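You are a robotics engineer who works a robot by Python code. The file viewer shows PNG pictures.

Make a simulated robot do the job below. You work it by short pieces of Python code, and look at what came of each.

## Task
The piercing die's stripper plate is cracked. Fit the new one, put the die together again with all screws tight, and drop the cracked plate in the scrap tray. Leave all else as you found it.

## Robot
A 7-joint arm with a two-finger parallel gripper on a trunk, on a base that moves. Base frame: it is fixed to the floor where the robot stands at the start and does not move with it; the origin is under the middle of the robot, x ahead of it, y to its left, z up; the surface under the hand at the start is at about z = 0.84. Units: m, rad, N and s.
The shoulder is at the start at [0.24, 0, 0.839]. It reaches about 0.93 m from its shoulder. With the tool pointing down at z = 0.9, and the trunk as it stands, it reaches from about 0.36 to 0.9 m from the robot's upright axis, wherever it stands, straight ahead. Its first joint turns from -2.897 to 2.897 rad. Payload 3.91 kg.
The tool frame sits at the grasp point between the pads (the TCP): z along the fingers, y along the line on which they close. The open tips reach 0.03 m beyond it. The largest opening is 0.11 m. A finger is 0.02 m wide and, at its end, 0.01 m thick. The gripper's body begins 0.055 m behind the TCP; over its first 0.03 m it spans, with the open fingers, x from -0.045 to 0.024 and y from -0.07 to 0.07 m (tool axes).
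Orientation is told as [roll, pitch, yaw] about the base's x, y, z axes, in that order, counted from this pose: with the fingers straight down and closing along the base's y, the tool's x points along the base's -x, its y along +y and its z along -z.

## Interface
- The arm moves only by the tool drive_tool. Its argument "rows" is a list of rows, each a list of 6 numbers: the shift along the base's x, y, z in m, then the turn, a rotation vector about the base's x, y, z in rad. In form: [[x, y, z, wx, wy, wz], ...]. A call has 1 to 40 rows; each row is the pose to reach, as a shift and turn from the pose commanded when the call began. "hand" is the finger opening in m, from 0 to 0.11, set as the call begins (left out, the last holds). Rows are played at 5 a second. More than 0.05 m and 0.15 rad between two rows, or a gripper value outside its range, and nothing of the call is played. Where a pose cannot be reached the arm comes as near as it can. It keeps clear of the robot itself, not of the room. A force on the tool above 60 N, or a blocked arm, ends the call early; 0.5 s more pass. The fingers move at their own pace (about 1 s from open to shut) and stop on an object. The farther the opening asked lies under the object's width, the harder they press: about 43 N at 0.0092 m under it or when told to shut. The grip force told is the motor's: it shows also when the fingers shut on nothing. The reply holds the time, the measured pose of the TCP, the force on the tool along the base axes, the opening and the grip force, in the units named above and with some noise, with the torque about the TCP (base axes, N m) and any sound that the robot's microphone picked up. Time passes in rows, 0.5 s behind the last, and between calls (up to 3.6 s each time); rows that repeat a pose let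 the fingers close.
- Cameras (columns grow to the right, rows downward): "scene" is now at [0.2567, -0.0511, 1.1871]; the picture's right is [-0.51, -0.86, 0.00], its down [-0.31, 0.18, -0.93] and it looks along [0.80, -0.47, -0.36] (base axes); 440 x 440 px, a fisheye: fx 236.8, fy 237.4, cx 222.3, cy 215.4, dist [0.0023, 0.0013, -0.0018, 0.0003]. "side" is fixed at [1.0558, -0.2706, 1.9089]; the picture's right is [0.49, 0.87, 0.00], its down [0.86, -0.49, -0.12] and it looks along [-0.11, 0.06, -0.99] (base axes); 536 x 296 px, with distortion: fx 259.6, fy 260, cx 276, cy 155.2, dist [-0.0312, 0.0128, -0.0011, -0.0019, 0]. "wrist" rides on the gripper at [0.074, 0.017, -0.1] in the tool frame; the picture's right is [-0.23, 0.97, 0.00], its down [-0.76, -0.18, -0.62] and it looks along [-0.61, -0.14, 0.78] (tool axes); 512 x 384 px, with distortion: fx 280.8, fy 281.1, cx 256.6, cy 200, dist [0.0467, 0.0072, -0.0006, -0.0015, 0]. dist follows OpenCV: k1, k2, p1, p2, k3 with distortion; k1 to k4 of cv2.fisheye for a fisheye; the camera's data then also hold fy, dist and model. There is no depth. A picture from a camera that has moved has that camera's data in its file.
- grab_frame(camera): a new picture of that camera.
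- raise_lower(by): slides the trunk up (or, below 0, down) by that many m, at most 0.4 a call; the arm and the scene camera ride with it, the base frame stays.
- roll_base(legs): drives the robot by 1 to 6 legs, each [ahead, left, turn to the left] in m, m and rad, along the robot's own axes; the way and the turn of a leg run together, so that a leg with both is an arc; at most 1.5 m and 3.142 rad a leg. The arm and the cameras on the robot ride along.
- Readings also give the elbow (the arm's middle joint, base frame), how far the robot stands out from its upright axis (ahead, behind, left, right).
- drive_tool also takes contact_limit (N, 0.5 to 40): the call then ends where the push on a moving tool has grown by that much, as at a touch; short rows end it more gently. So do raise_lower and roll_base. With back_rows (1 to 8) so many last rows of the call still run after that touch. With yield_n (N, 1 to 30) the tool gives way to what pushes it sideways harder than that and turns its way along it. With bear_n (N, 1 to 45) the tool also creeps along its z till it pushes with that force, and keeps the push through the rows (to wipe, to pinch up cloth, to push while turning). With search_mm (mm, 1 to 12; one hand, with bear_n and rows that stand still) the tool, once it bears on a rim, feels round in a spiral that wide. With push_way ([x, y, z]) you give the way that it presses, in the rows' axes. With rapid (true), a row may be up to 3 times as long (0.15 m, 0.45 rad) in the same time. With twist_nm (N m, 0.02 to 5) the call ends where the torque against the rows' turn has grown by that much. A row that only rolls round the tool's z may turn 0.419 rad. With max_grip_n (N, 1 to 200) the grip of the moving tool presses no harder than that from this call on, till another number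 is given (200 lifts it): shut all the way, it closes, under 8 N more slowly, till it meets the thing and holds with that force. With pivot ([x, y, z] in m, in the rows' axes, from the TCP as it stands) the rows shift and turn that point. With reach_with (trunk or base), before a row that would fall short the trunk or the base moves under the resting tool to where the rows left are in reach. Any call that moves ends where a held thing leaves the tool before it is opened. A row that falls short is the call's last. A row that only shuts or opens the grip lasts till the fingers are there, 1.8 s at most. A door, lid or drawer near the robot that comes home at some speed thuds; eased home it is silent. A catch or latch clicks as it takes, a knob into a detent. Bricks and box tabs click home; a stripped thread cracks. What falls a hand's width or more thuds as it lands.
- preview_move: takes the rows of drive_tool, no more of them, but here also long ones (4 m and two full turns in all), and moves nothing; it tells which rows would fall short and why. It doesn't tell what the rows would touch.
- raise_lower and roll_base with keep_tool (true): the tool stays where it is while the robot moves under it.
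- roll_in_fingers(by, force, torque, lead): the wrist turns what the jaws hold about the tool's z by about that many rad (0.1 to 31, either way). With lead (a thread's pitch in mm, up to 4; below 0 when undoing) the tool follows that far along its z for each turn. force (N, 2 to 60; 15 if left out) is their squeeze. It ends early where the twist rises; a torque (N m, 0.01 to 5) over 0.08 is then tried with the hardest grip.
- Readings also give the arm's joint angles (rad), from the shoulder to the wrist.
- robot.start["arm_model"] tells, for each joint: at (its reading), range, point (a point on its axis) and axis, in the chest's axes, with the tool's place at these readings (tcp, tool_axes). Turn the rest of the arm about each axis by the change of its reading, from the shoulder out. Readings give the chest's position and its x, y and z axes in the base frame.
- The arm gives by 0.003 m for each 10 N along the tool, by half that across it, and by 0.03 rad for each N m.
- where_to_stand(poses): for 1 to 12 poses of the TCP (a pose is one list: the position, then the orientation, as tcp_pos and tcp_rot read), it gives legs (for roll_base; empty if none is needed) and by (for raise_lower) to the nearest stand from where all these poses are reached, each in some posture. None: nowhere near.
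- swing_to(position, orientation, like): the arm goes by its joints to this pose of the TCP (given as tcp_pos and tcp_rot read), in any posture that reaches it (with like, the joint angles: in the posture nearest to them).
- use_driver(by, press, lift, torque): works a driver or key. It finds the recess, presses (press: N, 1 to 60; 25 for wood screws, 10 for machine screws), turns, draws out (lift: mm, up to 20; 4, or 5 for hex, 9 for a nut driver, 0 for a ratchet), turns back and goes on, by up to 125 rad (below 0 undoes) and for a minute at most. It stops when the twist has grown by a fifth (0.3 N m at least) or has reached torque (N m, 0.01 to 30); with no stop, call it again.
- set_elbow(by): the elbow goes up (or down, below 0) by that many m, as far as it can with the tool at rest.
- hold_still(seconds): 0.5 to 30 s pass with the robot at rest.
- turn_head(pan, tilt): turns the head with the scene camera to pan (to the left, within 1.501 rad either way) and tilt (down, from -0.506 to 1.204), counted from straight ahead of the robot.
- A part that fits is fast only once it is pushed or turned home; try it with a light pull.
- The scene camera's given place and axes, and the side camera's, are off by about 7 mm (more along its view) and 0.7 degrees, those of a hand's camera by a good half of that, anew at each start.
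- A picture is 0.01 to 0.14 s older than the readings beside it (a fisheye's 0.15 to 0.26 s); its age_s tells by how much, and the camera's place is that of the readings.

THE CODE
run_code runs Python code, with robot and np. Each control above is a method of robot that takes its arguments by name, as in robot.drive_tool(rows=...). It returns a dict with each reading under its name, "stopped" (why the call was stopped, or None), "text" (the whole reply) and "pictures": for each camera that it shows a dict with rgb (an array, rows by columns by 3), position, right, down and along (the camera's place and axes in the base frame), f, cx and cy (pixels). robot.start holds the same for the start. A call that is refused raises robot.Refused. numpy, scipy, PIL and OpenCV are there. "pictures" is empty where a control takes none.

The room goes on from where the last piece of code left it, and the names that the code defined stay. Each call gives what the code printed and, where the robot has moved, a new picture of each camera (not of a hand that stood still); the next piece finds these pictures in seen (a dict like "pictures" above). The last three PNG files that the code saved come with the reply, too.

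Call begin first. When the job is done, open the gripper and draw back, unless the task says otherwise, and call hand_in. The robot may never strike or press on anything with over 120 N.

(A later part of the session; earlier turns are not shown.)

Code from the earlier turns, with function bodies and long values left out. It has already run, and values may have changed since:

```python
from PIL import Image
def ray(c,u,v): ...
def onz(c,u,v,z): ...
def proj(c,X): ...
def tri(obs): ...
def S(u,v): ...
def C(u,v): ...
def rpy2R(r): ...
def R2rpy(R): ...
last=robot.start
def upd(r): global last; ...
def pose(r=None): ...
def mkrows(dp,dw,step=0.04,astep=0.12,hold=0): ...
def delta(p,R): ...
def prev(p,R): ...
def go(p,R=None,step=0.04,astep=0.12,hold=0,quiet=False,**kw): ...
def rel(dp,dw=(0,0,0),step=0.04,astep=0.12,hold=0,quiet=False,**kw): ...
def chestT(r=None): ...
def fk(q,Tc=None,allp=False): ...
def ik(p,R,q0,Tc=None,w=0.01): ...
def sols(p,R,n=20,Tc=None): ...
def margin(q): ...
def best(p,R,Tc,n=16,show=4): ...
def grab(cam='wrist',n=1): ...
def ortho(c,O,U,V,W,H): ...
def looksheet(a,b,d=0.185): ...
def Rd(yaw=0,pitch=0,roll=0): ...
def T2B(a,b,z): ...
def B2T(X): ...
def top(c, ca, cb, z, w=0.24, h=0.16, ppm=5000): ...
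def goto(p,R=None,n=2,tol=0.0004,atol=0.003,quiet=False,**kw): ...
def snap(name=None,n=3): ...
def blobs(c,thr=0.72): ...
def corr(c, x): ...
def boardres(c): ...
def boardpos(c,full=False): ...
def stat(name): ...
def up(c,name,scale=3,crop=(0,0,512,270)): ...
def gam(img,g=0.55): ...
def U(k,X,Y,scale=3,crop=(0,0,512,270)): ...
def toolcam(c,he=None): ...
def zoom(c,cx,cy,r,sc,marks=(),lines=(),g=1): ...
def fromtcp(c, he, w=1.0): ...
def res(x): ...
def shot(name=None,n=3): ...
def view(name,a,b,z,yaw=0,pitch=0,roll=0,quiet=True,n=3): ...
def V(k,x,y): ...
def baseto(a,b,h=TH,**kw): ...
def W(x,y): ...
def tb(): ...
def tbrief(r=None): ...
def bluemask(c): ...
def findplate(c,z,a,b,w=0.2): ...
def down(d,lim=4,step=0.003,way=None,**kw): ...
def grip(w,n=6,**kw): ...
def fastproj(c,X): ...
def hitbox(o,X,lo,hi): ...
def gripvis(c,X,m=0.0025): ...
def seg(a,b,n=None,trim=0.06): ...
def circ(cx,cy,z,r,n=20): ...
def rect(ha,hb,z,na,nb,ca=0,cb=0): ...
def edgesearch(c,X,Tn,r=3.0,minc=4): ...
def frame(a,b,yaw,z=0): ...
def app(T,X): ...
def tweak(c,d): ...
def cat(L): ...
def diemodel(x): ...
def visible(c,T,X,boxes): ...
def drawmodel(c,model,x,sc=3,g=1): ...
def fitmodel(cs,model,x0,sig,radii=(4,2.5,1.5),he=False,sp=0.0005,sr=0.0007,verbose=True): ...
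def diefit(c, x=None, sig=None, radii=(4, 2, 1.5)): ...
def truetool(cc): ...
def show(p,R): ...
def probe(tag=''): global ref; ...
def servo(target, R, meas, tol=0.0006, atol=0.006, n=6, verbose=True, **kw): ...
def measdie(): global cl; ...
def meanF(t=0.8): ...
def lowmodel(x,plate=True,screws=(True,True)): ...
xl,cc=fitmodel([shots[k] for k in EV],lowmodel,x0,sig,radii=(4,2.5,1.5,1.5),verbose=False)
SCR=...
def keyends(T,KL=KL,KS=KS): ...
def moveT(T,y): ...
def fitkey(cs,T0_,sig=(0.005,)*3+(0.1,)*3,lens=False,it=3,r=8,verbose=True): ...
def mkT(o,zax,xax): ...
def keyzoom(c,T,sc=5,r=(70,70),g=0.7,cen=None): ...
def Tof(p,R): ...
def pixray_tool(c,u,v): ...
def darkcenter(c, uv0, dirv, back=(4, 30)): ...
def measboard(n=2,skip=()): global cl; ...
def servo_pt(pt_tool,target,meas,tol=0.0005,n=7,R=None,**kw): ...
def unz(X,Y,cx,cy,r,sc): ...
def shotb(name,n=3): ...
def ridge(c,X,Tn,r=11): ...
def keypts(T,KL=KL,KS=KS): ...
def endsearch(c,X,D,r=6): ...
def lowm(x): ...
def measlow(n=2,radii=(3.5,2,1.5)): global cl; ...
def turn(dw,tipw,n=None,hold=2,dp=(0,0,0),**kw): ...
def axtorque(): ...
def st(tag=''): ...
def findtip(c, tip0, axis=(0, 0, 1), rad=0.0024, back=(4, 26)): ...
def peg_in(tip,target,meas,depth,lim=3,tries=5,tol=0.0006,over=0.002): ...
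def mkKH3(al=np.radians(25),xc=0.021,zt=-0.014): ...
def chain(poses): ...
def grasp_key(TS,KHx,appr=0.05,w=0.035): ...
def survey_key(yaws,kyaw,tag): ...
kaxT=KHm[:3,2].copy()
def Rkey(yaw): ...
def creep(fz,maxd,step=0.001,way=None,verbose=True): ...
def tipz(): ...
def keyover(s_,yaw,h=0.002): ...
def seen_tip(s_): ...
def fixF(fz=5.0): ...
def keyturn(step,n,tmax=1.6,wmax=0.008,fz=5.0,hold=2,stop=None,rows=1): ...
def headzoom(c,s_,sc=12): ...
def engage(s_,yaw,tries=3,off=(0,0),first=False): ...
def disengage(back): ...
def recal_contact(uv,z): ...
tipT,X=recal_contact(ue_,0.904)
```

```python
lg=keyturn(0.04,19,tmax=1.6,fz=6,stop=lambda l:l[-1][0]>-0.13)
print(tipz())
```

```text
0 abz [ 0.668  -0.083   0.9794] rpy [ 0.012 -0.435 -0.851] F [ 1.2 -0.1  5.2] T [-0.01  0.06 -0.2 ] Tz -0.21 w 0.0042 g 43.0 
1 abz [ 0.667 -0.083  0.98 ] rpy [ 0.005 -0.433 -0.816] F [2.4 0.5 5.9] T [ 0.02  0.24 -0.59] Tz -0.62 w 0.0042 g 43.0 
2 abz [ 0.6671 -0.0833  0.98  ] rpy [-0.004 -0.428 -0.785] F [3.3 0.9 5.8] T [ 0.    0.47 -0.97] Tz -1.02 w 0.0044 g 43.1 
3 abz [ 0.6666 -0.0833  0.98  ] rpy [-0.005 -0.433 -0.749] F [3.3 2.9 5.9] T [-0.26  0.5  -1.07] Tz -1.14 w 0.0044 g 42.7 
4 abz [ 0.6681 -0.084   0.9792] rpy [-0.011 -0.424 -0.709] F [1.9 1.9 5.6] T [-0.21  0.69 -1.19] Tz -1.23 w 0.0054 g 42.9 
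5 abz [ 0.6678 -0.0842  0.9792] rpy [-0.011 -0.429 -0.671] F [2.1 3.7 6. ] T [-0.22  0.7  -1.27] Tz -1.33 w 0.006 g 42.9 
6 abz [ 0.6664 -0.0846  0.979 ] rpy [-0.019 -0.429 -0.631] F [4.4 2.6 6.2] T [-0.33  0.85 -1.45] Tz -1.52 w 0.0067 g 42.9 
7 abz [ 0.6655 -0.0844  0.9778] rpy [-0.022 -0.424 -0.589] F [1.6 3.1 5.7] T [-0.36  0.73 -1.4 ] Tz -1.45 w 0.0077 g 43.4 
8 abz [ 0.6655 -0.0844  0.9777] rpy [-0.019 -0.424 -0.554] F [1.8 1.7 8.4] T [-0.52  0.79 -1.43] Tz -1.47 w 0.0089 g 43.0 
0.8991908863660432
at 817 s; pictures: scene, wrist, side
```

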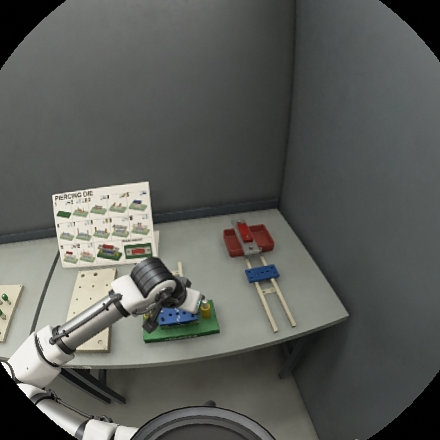

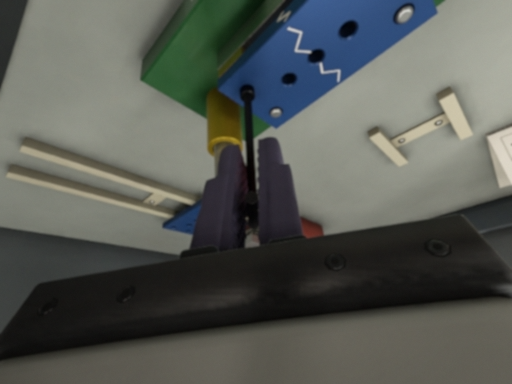

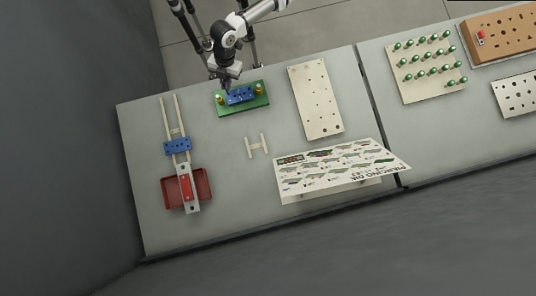

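```python
c_loaded=shot('loadedR',2)
for i in range(8):
    turn([0,0,-0.04],pose()[1]@tipT,n=1,hold=2,dp=fixF(5));st(i)
    if abs(axtorque())<0.08 and last['width']<0.0048: break
p,R=measlow(3);print('seen',np.round(show(p,R),4),'\nread',np.round(show(*pose()),4))
up(cl,'a.png',3)
Image.fromarray(headzoom(cl,'R')).save('b.png')
```

```text
0 abz [ 0.6657 -0.0846  0.9777] rpy [-0.02  -0.431 -0.588] F [ 0.7 -1.3  5.5] T [-0.48  0.6  -1.28] Tz -1.27 w 0.0074 g 43.7 
1 abz [ 0.6659 -0.0845  0.9777] rpy [-0.018 -0.434 -0.628] F [-0.3 -2.8  5.2] T [-0.5   0.41 -1.23] Tz -1.19 w 0.0063 g 42.8 
2 abz [ 0.6666 -0.0858  0.9798] rpy [-0.01  -0.437 -0.671] F [ 0.1 -2.2  5.1] T [-0.37  0.36 -1.08] Tz -1.06 w 0.0055 g 42.3 
3 abz [ 0.6669 -0.0856  0.9798] rpy [-0.003 -0.439 -0.705] F [-0.9 -2.8  5.8] T [-0.33  0.31 -0.92] Tz -0.88 w 0.0048 g 43.1 
4 abz [ 0.667  -0.0841  0.9793] rpy [-0.004 -0.44  -0.728] F [-3.1 -3.   5.3] T [-0.29  0.04 -0.41] Tz -0.34 w 0.0044 g 43.1 
5 abz [ 0.668  -0.0833  0.9799] rpy [-0.006 -0.437 -0.758] F [-3.6 -2.6  5.3] T [-0.21  0.17 -0.13] Tz -0.06 w 0.0044 g 42.9 
seen [ 0.6698 -0.0837  0.9802 -0.0055 -0.4358 -0.7583] 
read [ 0.668  -0.0833  0.9799 -0.006  -0.437  -0.7577]
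at 821 s; pictures: scene, wrist, side, a.png, b.png
```

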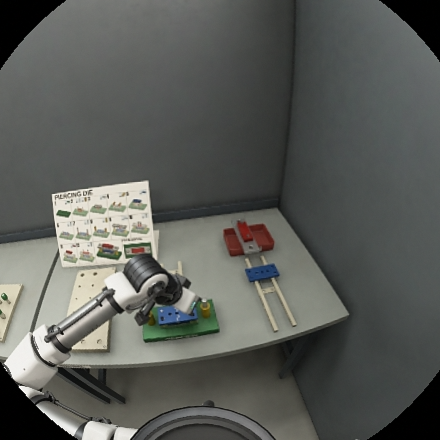

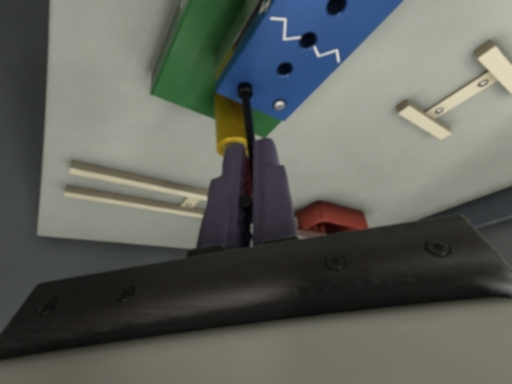

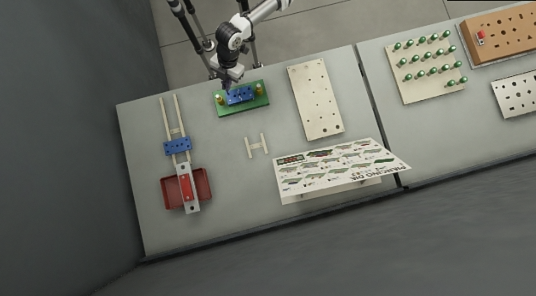

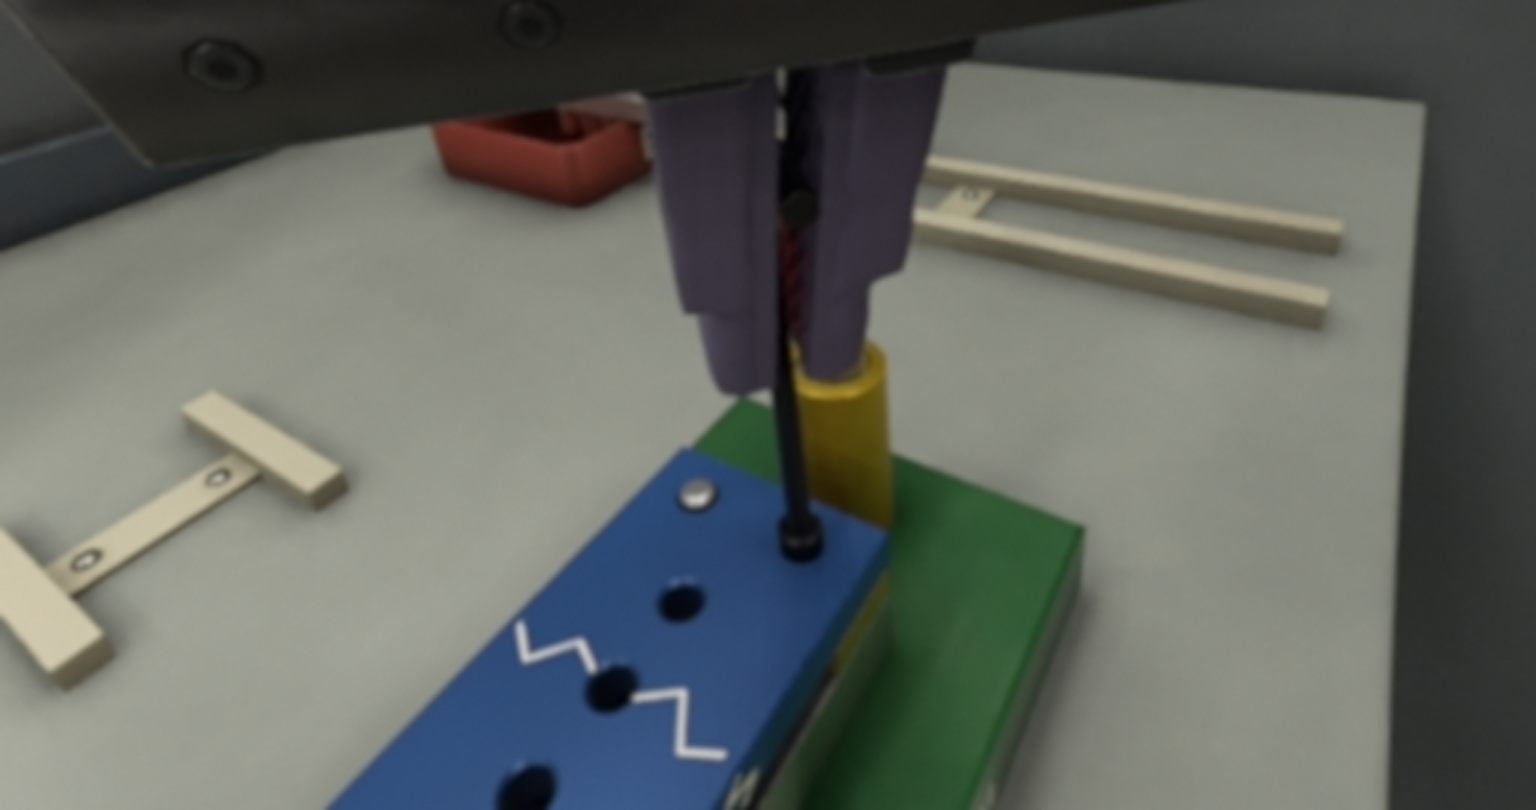

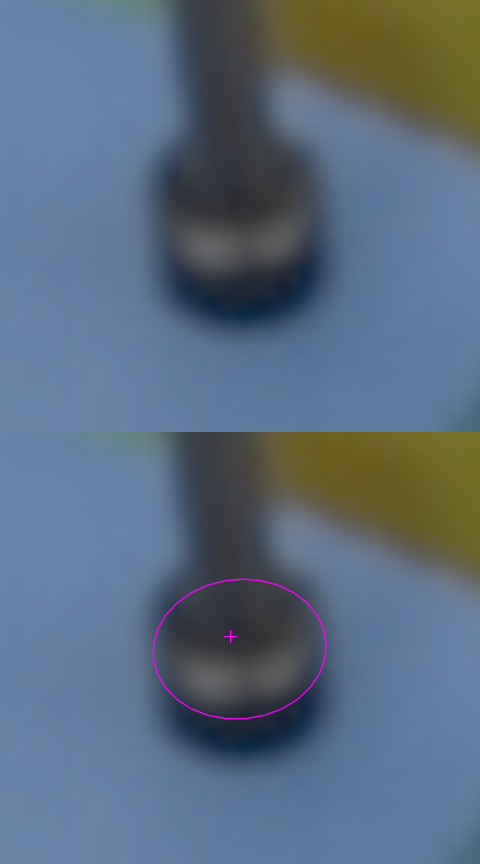

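```python
lg=keyturn(0.03,14,tmax=1.7,wmax=0.0078,fz=7,hold=3,stop=lambda l:l[-1][0]>-0.13)
print(tipz())
```

```text
0 abz [ 0.6685 -0.0845  0.9794] rpy [ 0.004 -0.443 -0.739] F [-0.7 -0.9  4.8] T [-0.2   0.06 -0.37] Tz -0.35 w 0.0044 g 42.8 
1 abz [ 0.668  -0.0854  0.9788] rpy [-0.    -0.435 -0.722] F [-0.3  0.8  2.7] T [-0.26  0.19 -0.75] Tz -0.76 w 0.0045 g 42.9 
2 abz [ 0.667  -0.0846  0.978 ] rpy [-0.002 -0.438 -0.697] F [1.  0.1 5.6] T [-0.24  0.29 -1.09] Tz -1.10 w 0.0045 g 42.8 
3 abz [ 0.6669 -0.0848  0.978 ] rpy [-0.009 -0.435 -0.671] F [ 0.1 -0.2  5.2] T [-0.28  0.36 -1.15] Tz -1.15 w 0.005 g 43.2 
4 abz [ 0.6663 -0.0857  0.98  ] rpy [-0.007 -0.435 -0.641] F [2.3 1.8 8.2] T [-0.38  0.42 -1.22] Tz -1.26 w 0.0058 g 43.0 
5 abz [ 0.6663 -0.0857  0.98  ] rpy [-0.017 -0.433 -0.607] F [0.1 0.8 7.8] T [-0.44  0.5  -1.3 ] Tz -1.31 w 0.0062 g 42.9 
6 abz [ 0.6662 -0.0858  0.9799] rpy [-0.018 -0.428 -0.58 ] F [0.4 0.8 6. ] T [-0.47  0.59 -1.4 ] Tz -1.41 w 0.0068 g 42.7 
7 abz [ 0.666  -0.0862  0.9799] rpy [-0.016 -0.427 -0.554] F [-0.1  3.3  5.7] T [-0.47  0.7  -1.39] Tz -1.43 w 0.0077 g 42.5 
8 abz [ 0.6652 -0.0873  0.9802] rpy [-0.021 -0.426 -0.522] F [0.3 2.1 5.4] T [-0.52  0.69 -1.47] Tz -1.50 w 0.0084 g 43.2 
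0.9017236883408891
at 829 s; pictures: scene, wrist, side
```

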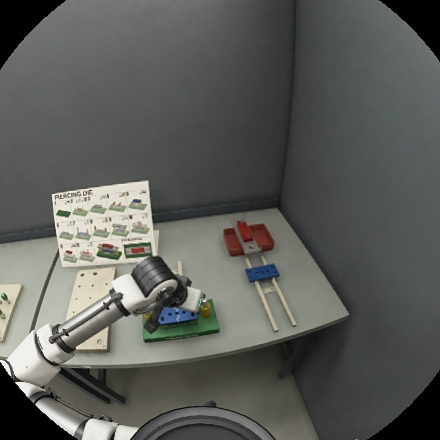

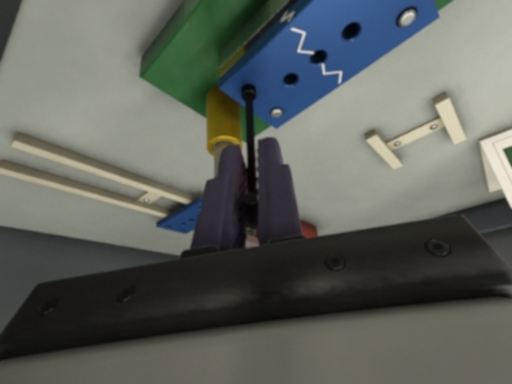

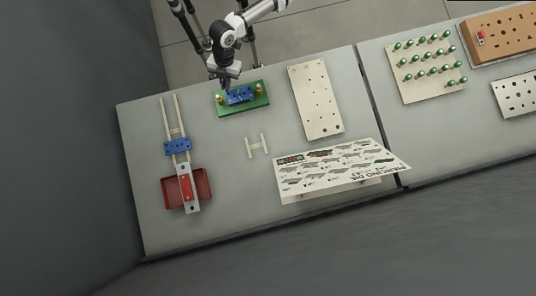

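```python
for i in range(4):
    upd(robot.hold_still(seconds=3));st(i)
p,R=measlow(3);print('seen',np.round(show(p,R),4),'\nread',np.round(show(*pose()),4))
up(cl,'a.png',3)
```

```text
0 abz [ 0.665  -0.0876  0.9802] rpy [-0.019 -0.426 -0.52 ] F [-0.1  1.3  5.6] T [-0.48  0.61 -1.33] Tz -1.34 w 0.0084 g 42.8 
1 abz [ 0.665  -0.0877  0.9802] rpy [-0.017 -0.428 -0.518] F [-0.2  0.8  5.5] T [-0.48  0.56 -1.27] Tz -1.28 w 0.0082 g 43.3 
2 abz [ 0.665  -0.0877  0.9803] rpy [-0.017 -0.428 -0.518] F [-0.2  0.5  5.6] T [-0.5   0.53 -1.29] Tz -1.29 w 0.0079 g 42.9 
3 abz [ 0.665  -0.0878  0.9803] rpy [-0.019 -0.429 -0.518] F [-0.1  0.5  5.5] T [-0.51  0.5  -1.27] Tz -1.27 w 0.0078 g 43.3 
seen [ 0.667  -0.087   0.9795 -0.0178 -0.4284 -0.5188] 
read [ 0.665  -0.0878  0.9803 -0.019  -0.429  -0.5177]
at 841 s; pictures: scene, wrist, side, a.png
```

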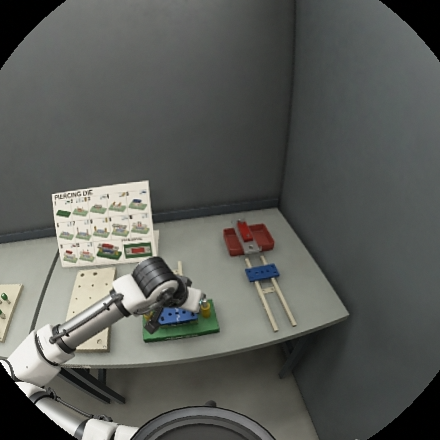

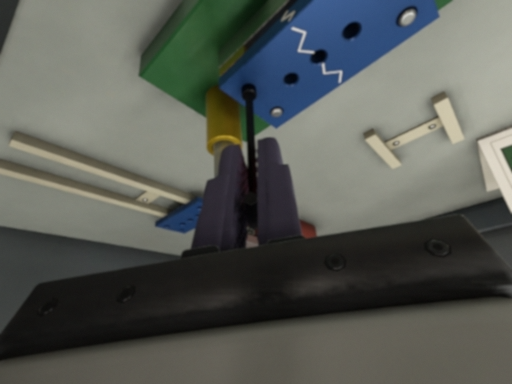

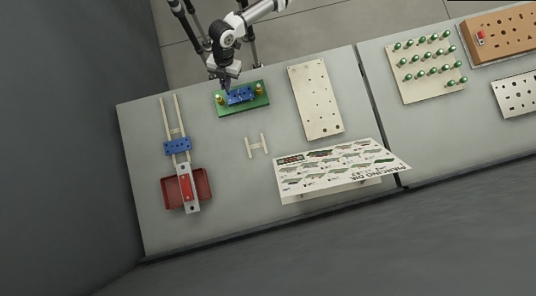

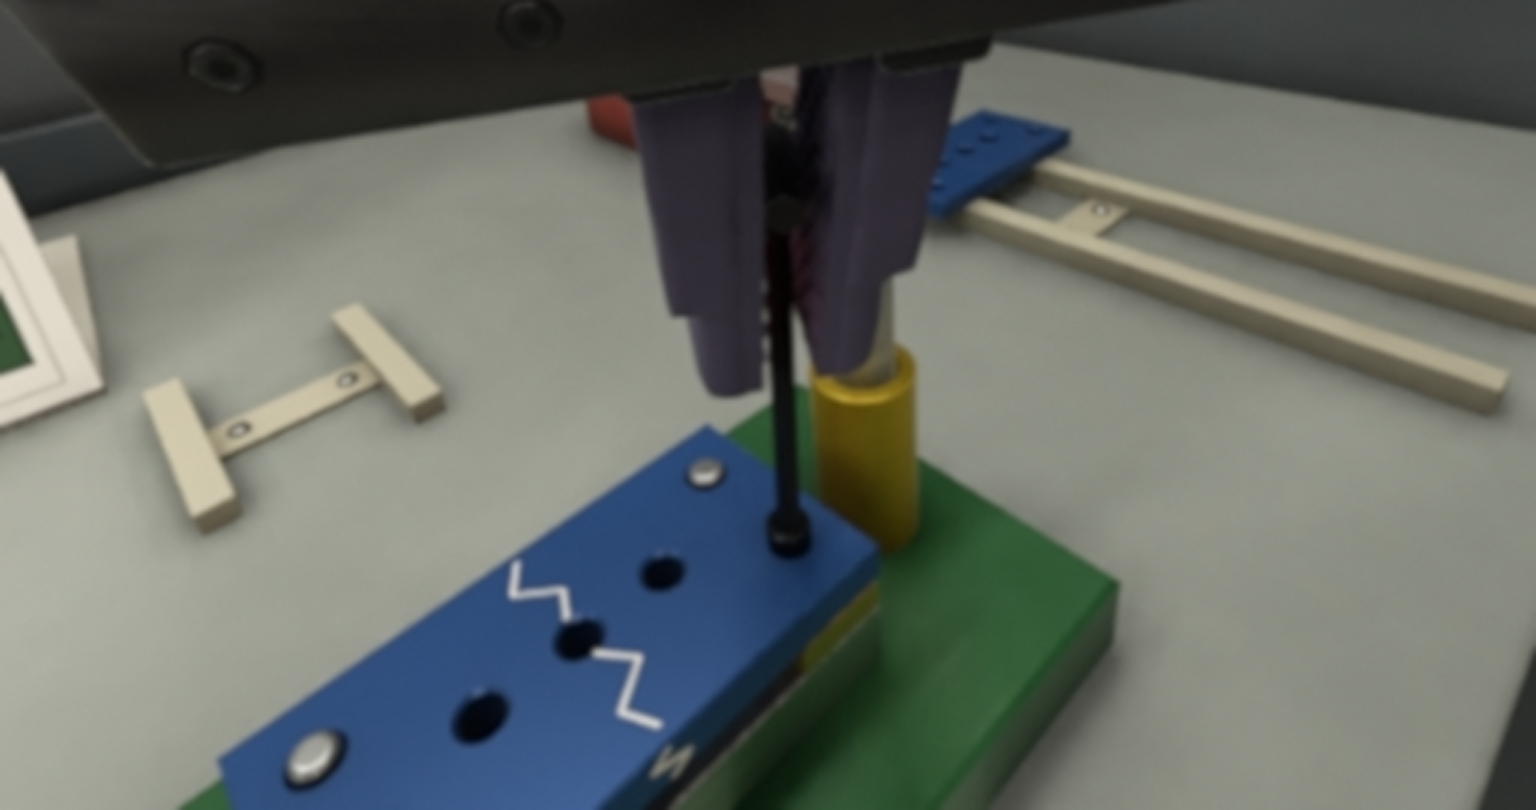

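```python
def unload(sgn,n=10,step=0.04):
    for i in range(n):
        turn([0,0,-sgn*step],pose()[1]@tipT,n=1,hold=2,dp=fixF(5));st(i)
        if abs(axtorque())<0.25 and last['width']<0.0048: break
unload(1)
turn([0,0,0.26],pose()[1]@tipT,n=2,hold=3);st('brisk')
```

```text
0 abz [ 0.6654 -0.0874  0.9803] rpy [-0.016 -0.435 -0.559] F [-0.2 -2.2  6.6] T [-0.46  0.44 -1.2 ] Tz -1.17 w 0.0069 g 43.4 
1 abz [ 0.6666 -0.087   0.9797] rpy [-0.01  -0.439 -0.601] F [ 0.2 -0.5  6.3] T [-0.35  0.39 -1.12] Tz -1.12 w 0.0058 g 43.0 
2 abz [ 0.6675 -0.0863  0.9791] rpy [-0.005 -0.436 -0.632] F [-0.8 -1.1  6. ] T [-0.37  0.21 -1.02] Tz -1.00 w 0.0048 g 43.0 
3 abz [ 0.6666 -0.0845  0.9787] rpy [-0.007 -0.439 -0.661] F [ 0.7 -3.5  6. ] T [-0.32  0.11 -0.59] Tz -0.56 w 0.0043 g 43.3 
4 abz [ 0.6667 -0.084   0.9786] rpy [ 0.    -0.441 -0.685] F [ 0.2 -2.3  5.6] T [-0.2  -0.02 -0.16] Tz -0.13 w 0.0042 g 43.1 
brisk abz [ 0.6659 -0.0865  0.9781] rpy [-0.022 -0.427 -0.461] F [1.9 3.8 4.3] T [-0.47  0.75 -1.45] Tz -1.51 w 0.0091 g 42.8
at 846 s; pictures: scene, wrist, side
```

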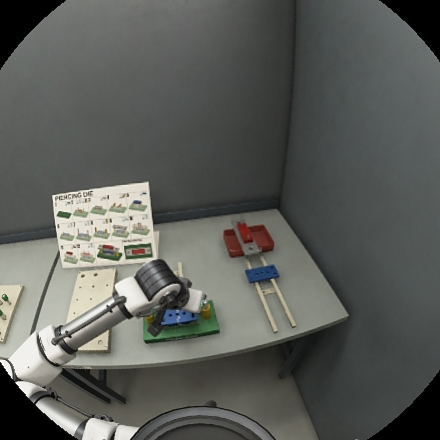

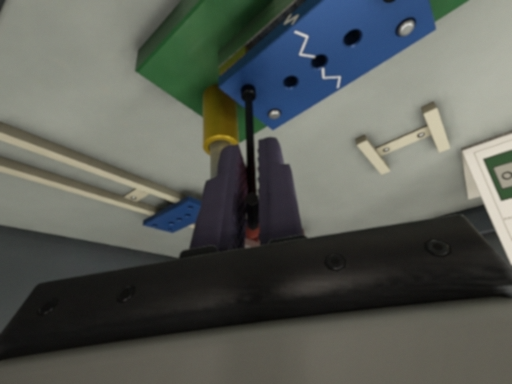

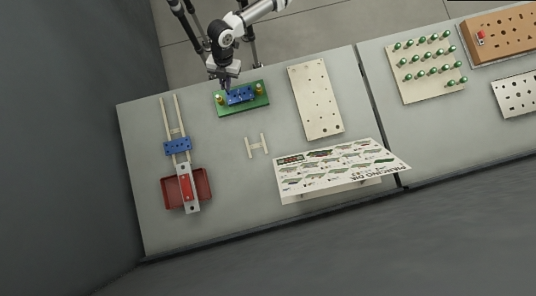

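```python
lg=keyturn(0.03,6,tmax=2.0,wmax=0.0125,fz=8,hold=3,stop=lambda l:l[-1][0]>-0.13)
print(tipz())
c=shot('tmp',3);up(c,'a.png',4,(130,20,390,260))
```

```text
0 abz [ 0.6652 -0.0885  0.9795] rpy [-0.021 -0.423 -0.43 ] F [-0.8  3.6  6.4] T [-0.58  0.62 -1.44] Tz -1.48 w 0.0095 g 42.5 
1 abz [ 0.6649 -0.0885  0.9795] rpy [-0.019 -0.425 -0.411] F [0.1 2.2 6.7] T [-0.54  0.74 -1.57] Tz -1.60 w 0.0102 g 42.2 
2 abz [ 0.6645 -0.0883  0.9786] rpy [-0.021 -0.428 -0.373] F [0.7 1.7 6.8] T [-0.6   0.76 -1.56] Tz -1.59 w 0.011 g 43.0 
3 abz [ 0.6645 -0.0885  0.9786] rpy [-0.02  -0.423 -0.341] F [-2.6  3.5  6. ] T [-0.68  0.59 -1.45] Tz -1.48 w 0.012 g 42.9 
4 abz [ 0.6641 -0.0887  0.9785] rpy [-0.02  -0.431 -0.31 ] F [-0.6  3.2  5.4] T [-0.78  0.54 -1.44] Tz -1.48 w 0.013 g 42.5 
0.900096712632692
at 850 s; pictures: scene, wrist, side, a.png
```

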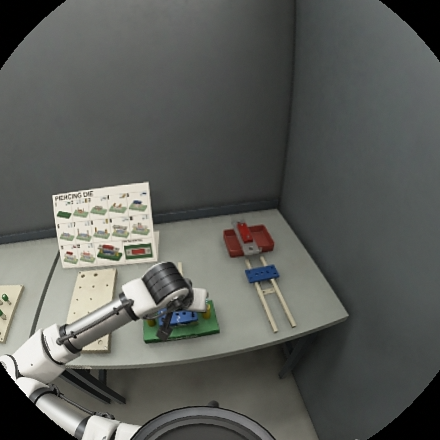

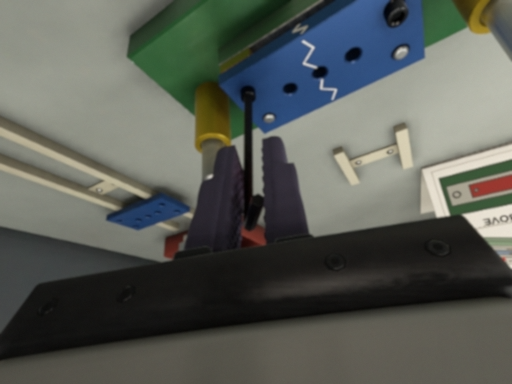

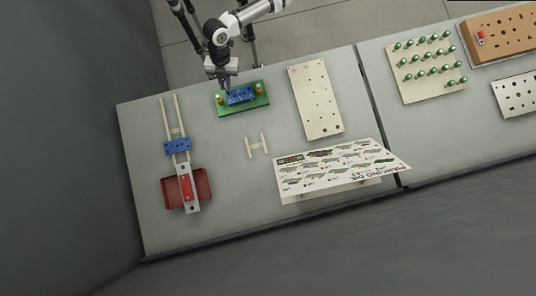

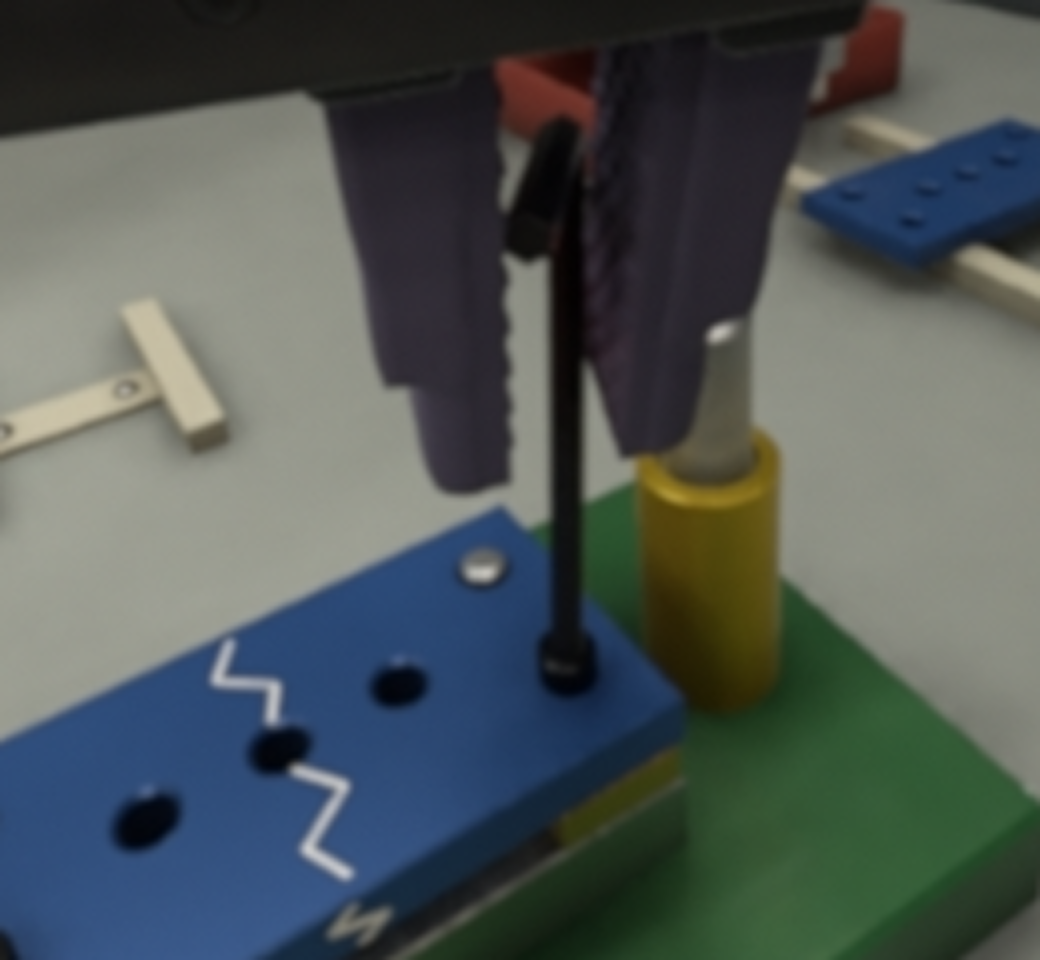

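```python
import time
t0=time.time()
for i in range(3):
    turn([0,0,-0.04],pose()[1]@tipT,n=1,hold=2,dp=fixF(6));st(i)
def neutral():
    return show(*pose())[5]-(last['width']-0.0044)/0.027-0.075
print('neutral',neutral())
for i in range(3):
    upd(robot.hold_still(seconds=20));st(i);print('   neutral %.3f'%neutral(),last['time_s'])
print(time.time()-t0)
```

```text
0 abz [ 0.663  -0.0876  0.9787] rpy [-0.02  -0.432 -0.344] F [-0.6  1.4  6.3] T [-0.74  0.49 -1.36] Tz -1.37 w 0.0117 g 42.7 
1 abz [ 0.6629 -0.0876  0.9787] rpy [-0.019 -0.433 -0.386] F [-3.9  1.3  5.7] T [-0.72  0.48 -1.3 ] Tz -1.29 w 0.0106 g 43.4 
2 abz [ 0.6628 -0.0873  0.9787] rpy [-0.016 -0.435 -0.428] F [-4.  -0.5  8.6] T [-0.72  0.44 -1.27] Tz -1.23 w 0.009 g 42.9 
neutral -0.6730429580831867
0 abz [ 0.6633 -0.0871  0.9788] rpy [-0.015 -0.438 -0.427] F [-2.6  0.   8.4] T [-0.72  0.39 -1.23] Tz -1.21 w 0.0077 g 42.9 
   neutral -0.624 872.5
1 abz [ 0.6649 -0.0867  0.979 ] rpy [-0.011 -0.442 -0.429] F [-2.1 -0.2  8.5] T [-0.65  0.31 -1.23] Tz -1.21 w 0.0064 g 43.2 
   neutral -0.578 892.5
2 abz [ 0.6651 -0.0866  0.979 ] rpy [-0.009 -0.441 -0.427] F [-1.6 -0.2  8.5] T [-0.56  0.23 -1.11] Tz -1.09 w 0.0055 g 43.0 
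   neutral -0.542 912.5
175.4666359424591
at 913 s; pictures: scene, wrist, side
```

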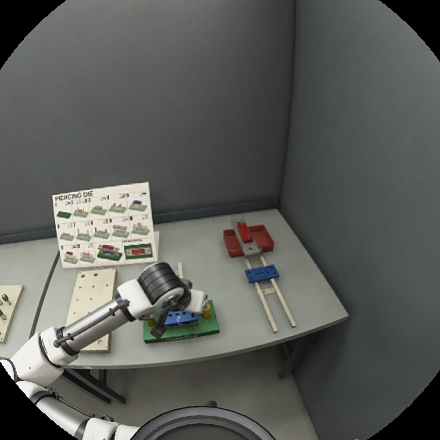

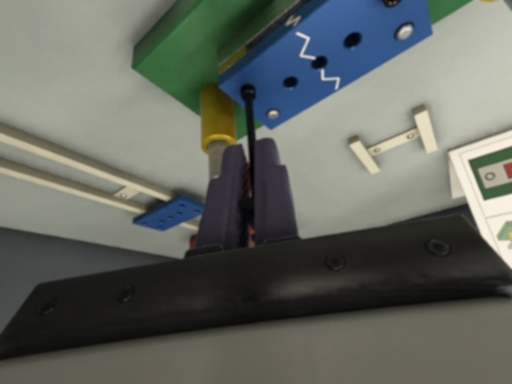

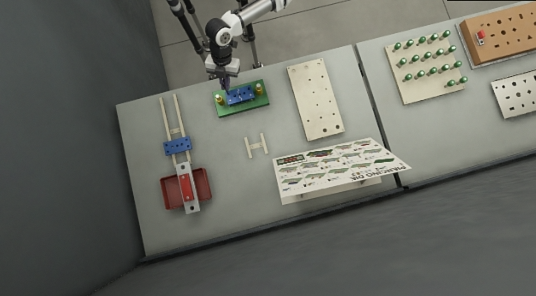

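```python
p,R=measlow(3);print('seen',np.round(show(p,R),4),'\nread',np.round(show(*pose()),4))
Image.fromarray(drawmodel(cl,lowm,xl,3)).save('a.png')
lg=keyturn(0.035,7,tmax=2.0,wmax=0.0092,fz=7,hold=2,stop=lambda l:l[-1][0]>-0.13);print(neutral())
```

```text
seen [ 0.6662 -0.0882  0.9784 -0.0079 -0.441  -0.4275] 
read [ 0.6651 -0.0866  0.979  -0.009  -0.441  -0.4267]
0 abz [ 0.665  -0.0868  0.9789] rpy [-0.014 -0.442 -0.394] F [-1.4 -0.5  8.4] T [-0.62  0.33 -1.22] Tz -1.20 w 0.0059 g 43.5 
1 abz [ 0.6646 -0.087   0.9789] rpy [-0.02  -0.441 -0.361] F [-1.5 -0.7  8. ] T [-0.72  0.36 -1.35] Tz -1.33 w 0.0066 g 42.3 
2 abz [ 0.6643 -0.0888  0.9785] rpy [-0.02  -0.437 -0.323] F [-1.7 -0.6  5.2] T [-0.87  0.36 -1.34] Tz -1.32 w 0.0073 g 43.0 
3 abz [ 0.6642 -0.0889  0.9784] rpy [-0.029 -0.433 -0.287] F [-1.  -1.8  5.2] T [-0.89  0.41 -1.41] Tz -1.38 w 0.0081 g 43.3 
4 abz [ 0.664  -0.0892  0.9784] rpy [-0.029 -0.43  -0.259] F [-1.9 -1.4  5.7] T [-1.03  0.47 -1.44] Tz -1.41 w 0.009 g 42.7 
5 abz [ 0.6626 -0.0909  0.978 ] rpy [-0.028 -0.432 -0.221] F [-0.2 -0.3  5.3] T [-1.02  0.45 -1.45] Tz -1.44 w 0.01 g 43.1 
-0.5030799951202239
at 917 s; pictures: scene, wrist, side, a.png
```

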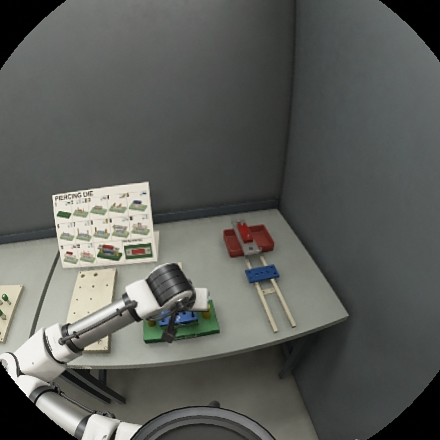

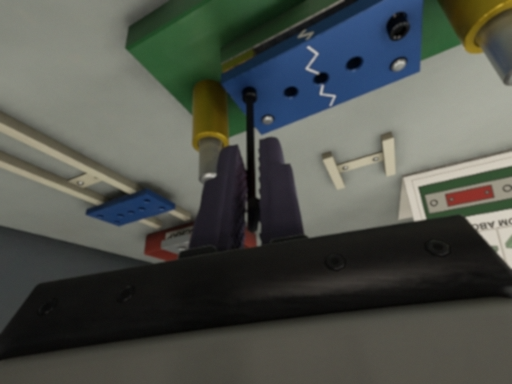

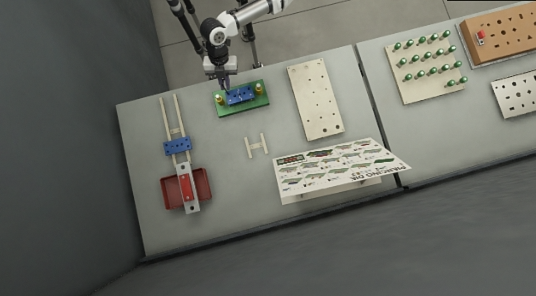

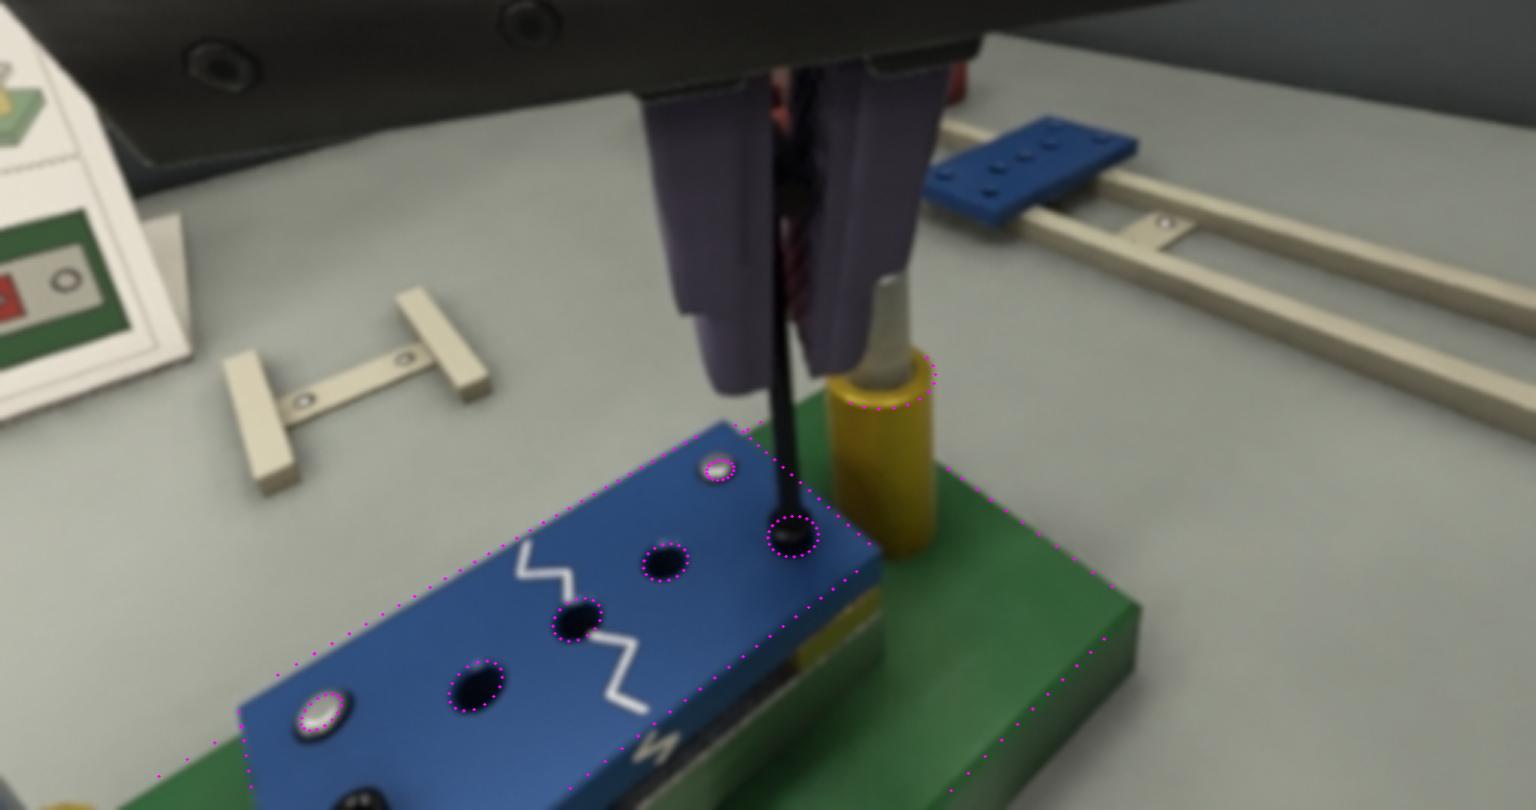

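```python
unload(1)
for i in range(9):
    turn([0,0,-0.035],pose()[1]@tipT,n=1,hold=2,dp=fixF(5));st(i)
    if axtorque()>0.35: break
```

```text
0 abz [ 0.6625 -0.091   0.978 ] rpy [-0.023 -0.431 -0.253] F [-2.6 -0.8  5.2] T [-0.93  0.3  -1.28] Tz -1.25 w 0.0088 g 42.8 
1 abz [ 0.6623 -0.0908  0.9779] rpy [-0.022 -0.437 -0.295] F [-1.7 -1.8  5.4] T [-0.76  0.31 -1.21] Tz -1.17 w 0.0076 g 43.1 
2 abz [ 0.662  -0.0897  0.9778] rpy [-0.016 -0.438 -0.337] F [-2.2 -3.6  5.1] T [-0.64  0.17 -1.17] Tz -1.10 w 0.0067 g 42.7 
3 abz [ 0.6626 -0.0885  0.9782] rpy [-0.017 -0.44  -0.369] F [ 0.9 -4.   5.8] T [-0.53  0.21 -1.08] Tz -1.03 w 0.0058 g 43.1 
4 abz [ 0.6631 -0.0883  0.9783] rpy [-0.01  -0.44  -0.412] F [-0.8 -0.7  5.6] T [-0.41  0.23 -0.96] Tz -0.94 w 0.005 g 43.0 
5 abz [ 0.6636 -0.0871  0.9774] rpy [ 0.003 -0.444 -0.449] F [ 1.2 -1.1  7.6] T [-0.32  0.05 -0.78] Tz -0.77 w 0.0046 g 43.0 
6 abz [ 0.6624 -0.0863  0.9779] rpy [ 0.003 -0.443 -0.47 ] F [-0.5 -2.3  5.5] T [-0.18  0.01 -0.32] Tz -0.28 w 0.0041 g 42.8 
7 abz [ 0.6651 -0.0856  0.979 ] rpy [ 0.002 -0.435 -0.499] F [-0.9 -1.1  2.9] T [-0.12  0.11 -0.03] Tz -0.01 w 0.0041 g 43.2 
0 abz [ 0.6664 -0.0845  0.979 ] rpy [-0.001 -0.436 -0.539] F [-2.  -1.3  3. ] T [-0.17  0.06 -0.05] Tz -0.02 w 0.0041 g 43.3 
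1 abz [ 0.6668 -0.0841  0.979 ] rpy [ 0.    -0.433 -0.577] F [-1.9 -1.5  3.6] T [-0.17  0.05 -0.04] Tz -0.00 w 0.0041 g 42.7 
2 abz [ 0.6652 -0.0852  0.9787] rpy [ 0.008 -0.44  -0.611] F [-1.7 -0.6  3. ] T [-0.06  0.    0.03] Tz 0.05 w 0.0041 g 42.8 
3 abz [ 0.6652 -0.0847  0.9786] rpy [ 0.009 -0.443 -0.644] F [-0.2  0.1  5.3] T [-0.03 -0.04 -0.04] Tz -0.04 w 0.0041 g 42.8 
4 abz [ 0.6672 -0.0835  0.9778] rpy [ 0.003 -0.437 -0.678] F [-1.9 -0.1  5.8] T [-0.02  0.   -0.03] Tz -0.01 w 0.0041 g 43.2 
5 abz [ 0.6677 -0.0836  0.9779] rpy [ 0.009 -0.434 -0.713] F [-1.5  0.1  3.5] T [-0.05  0.1  -0.01] Tz 0.00 w 0.0041 g 42.7 
6 abz [ 0.6662 -0.0824  0.9776] rpy [ 0.005 -0.437 -0.743] F [-0.8 -1.8  2.9] T [-0.15  0.    0.05] Tz 0.08 w 0.0041 g 43.1 
7 abz [ 0.6664 -0.082   0.9775] rpy [ 0.007 -0.439 -0.771] F [-0.3 -0.9  5.5] T [-0.06 -0.11  0.4 ] Tz 0.41 w 0.0041 g 42.8
at 928 s; pictures: scene, wrist, side
```

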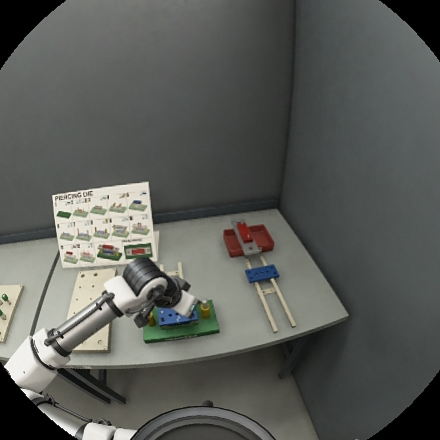

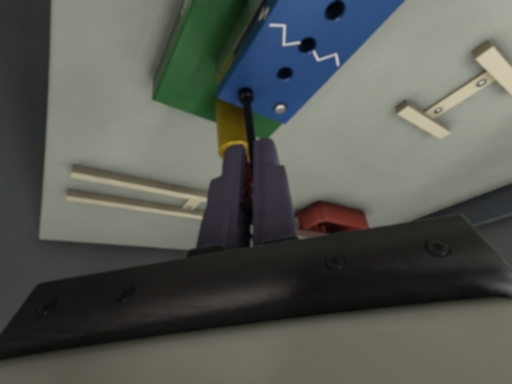

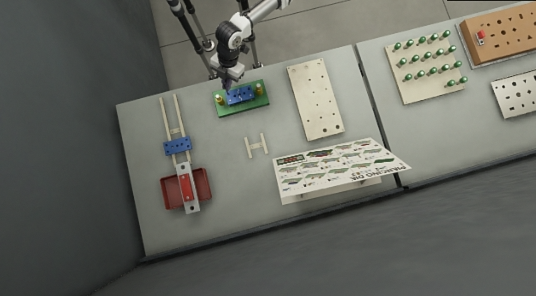

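```python
SOUNDS=[]
def upd(r):
    global last
    last=r
    for l in r['text'].split('\n'):
        if any(s in l.lower() for s in ('sound','heard','click','thud','crack')): print('   !!',r['time_s'],l);SOUNDS.append((r['time_s'],l))
    return r
turn([0,0,0.14],pose()[1]@tipT,n=3,hold=3,dp=fixF(5));st()
turn([0,0,0.0],pose()[1]@tipT,n=1,hold=3,dp=fixF(5));st()
def tip_engaged(s_,depth=0.003):
    p,R=measlow(3);t=R.T@(T2B(*SCR[s_])-[0,0,depth]-p);print('tip in hand',np.round(t,4),'was',np.round(tipT,4),'F',np.round(B2T(last.get('mean force',last['contact_force'])),1));return t
tn=tip_engaged('R')
up(cl,'a.png',4,(130,20,390,260))
rel([0,0,0.008],step=0.0015,hold=2,quiet=True,contact_limit=14);st('out')
rel([0,0,0.012],step=0.006,hold=3,quiet=True)
c=shot('tmp',4);print(findtip(c,tn,kaxT));up(c,'b.png',4,(130,20,390,260))
```

```text
abz [ 0.6657 -0.0838  0.9784] rpy [-0.    -0.433 -0.647] F [-1.4 -0.2  3.6] T [-0.04  0.04 -0.01] Tz 0.01 w 0.0041 g 43.2 
 abz [ 0.6657 -0.0838  0.9784] rpy [-0.    -0.433 -0.647] F [-1.2  0.1  3.5] T [-0.03  0.03  0.  ] Tz 0.01 w 0.0041 g 42.8 
tip in hand [ 0.0191 -0.0003  0.0771] was [ 0.019  -0.0003  0.0776] F [-1.2  0.1  3.5]
out abz [ 0.6662 -0.0824  0.9829] rpy [ 0.002 -0.433 -0.647] F [-0.2 -0.1 -0.1] T [-0.01  0.04 -0.02] Tz -0.02 w 0.0041 g 43.5 
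(array([ 0.017 , -0.0001,  0.078 ]), array([246.4396,  95.1592]), np.float64(7.586104669608176))
at 933 s; pictures: scene, wrist, side, a.png, b.png
```

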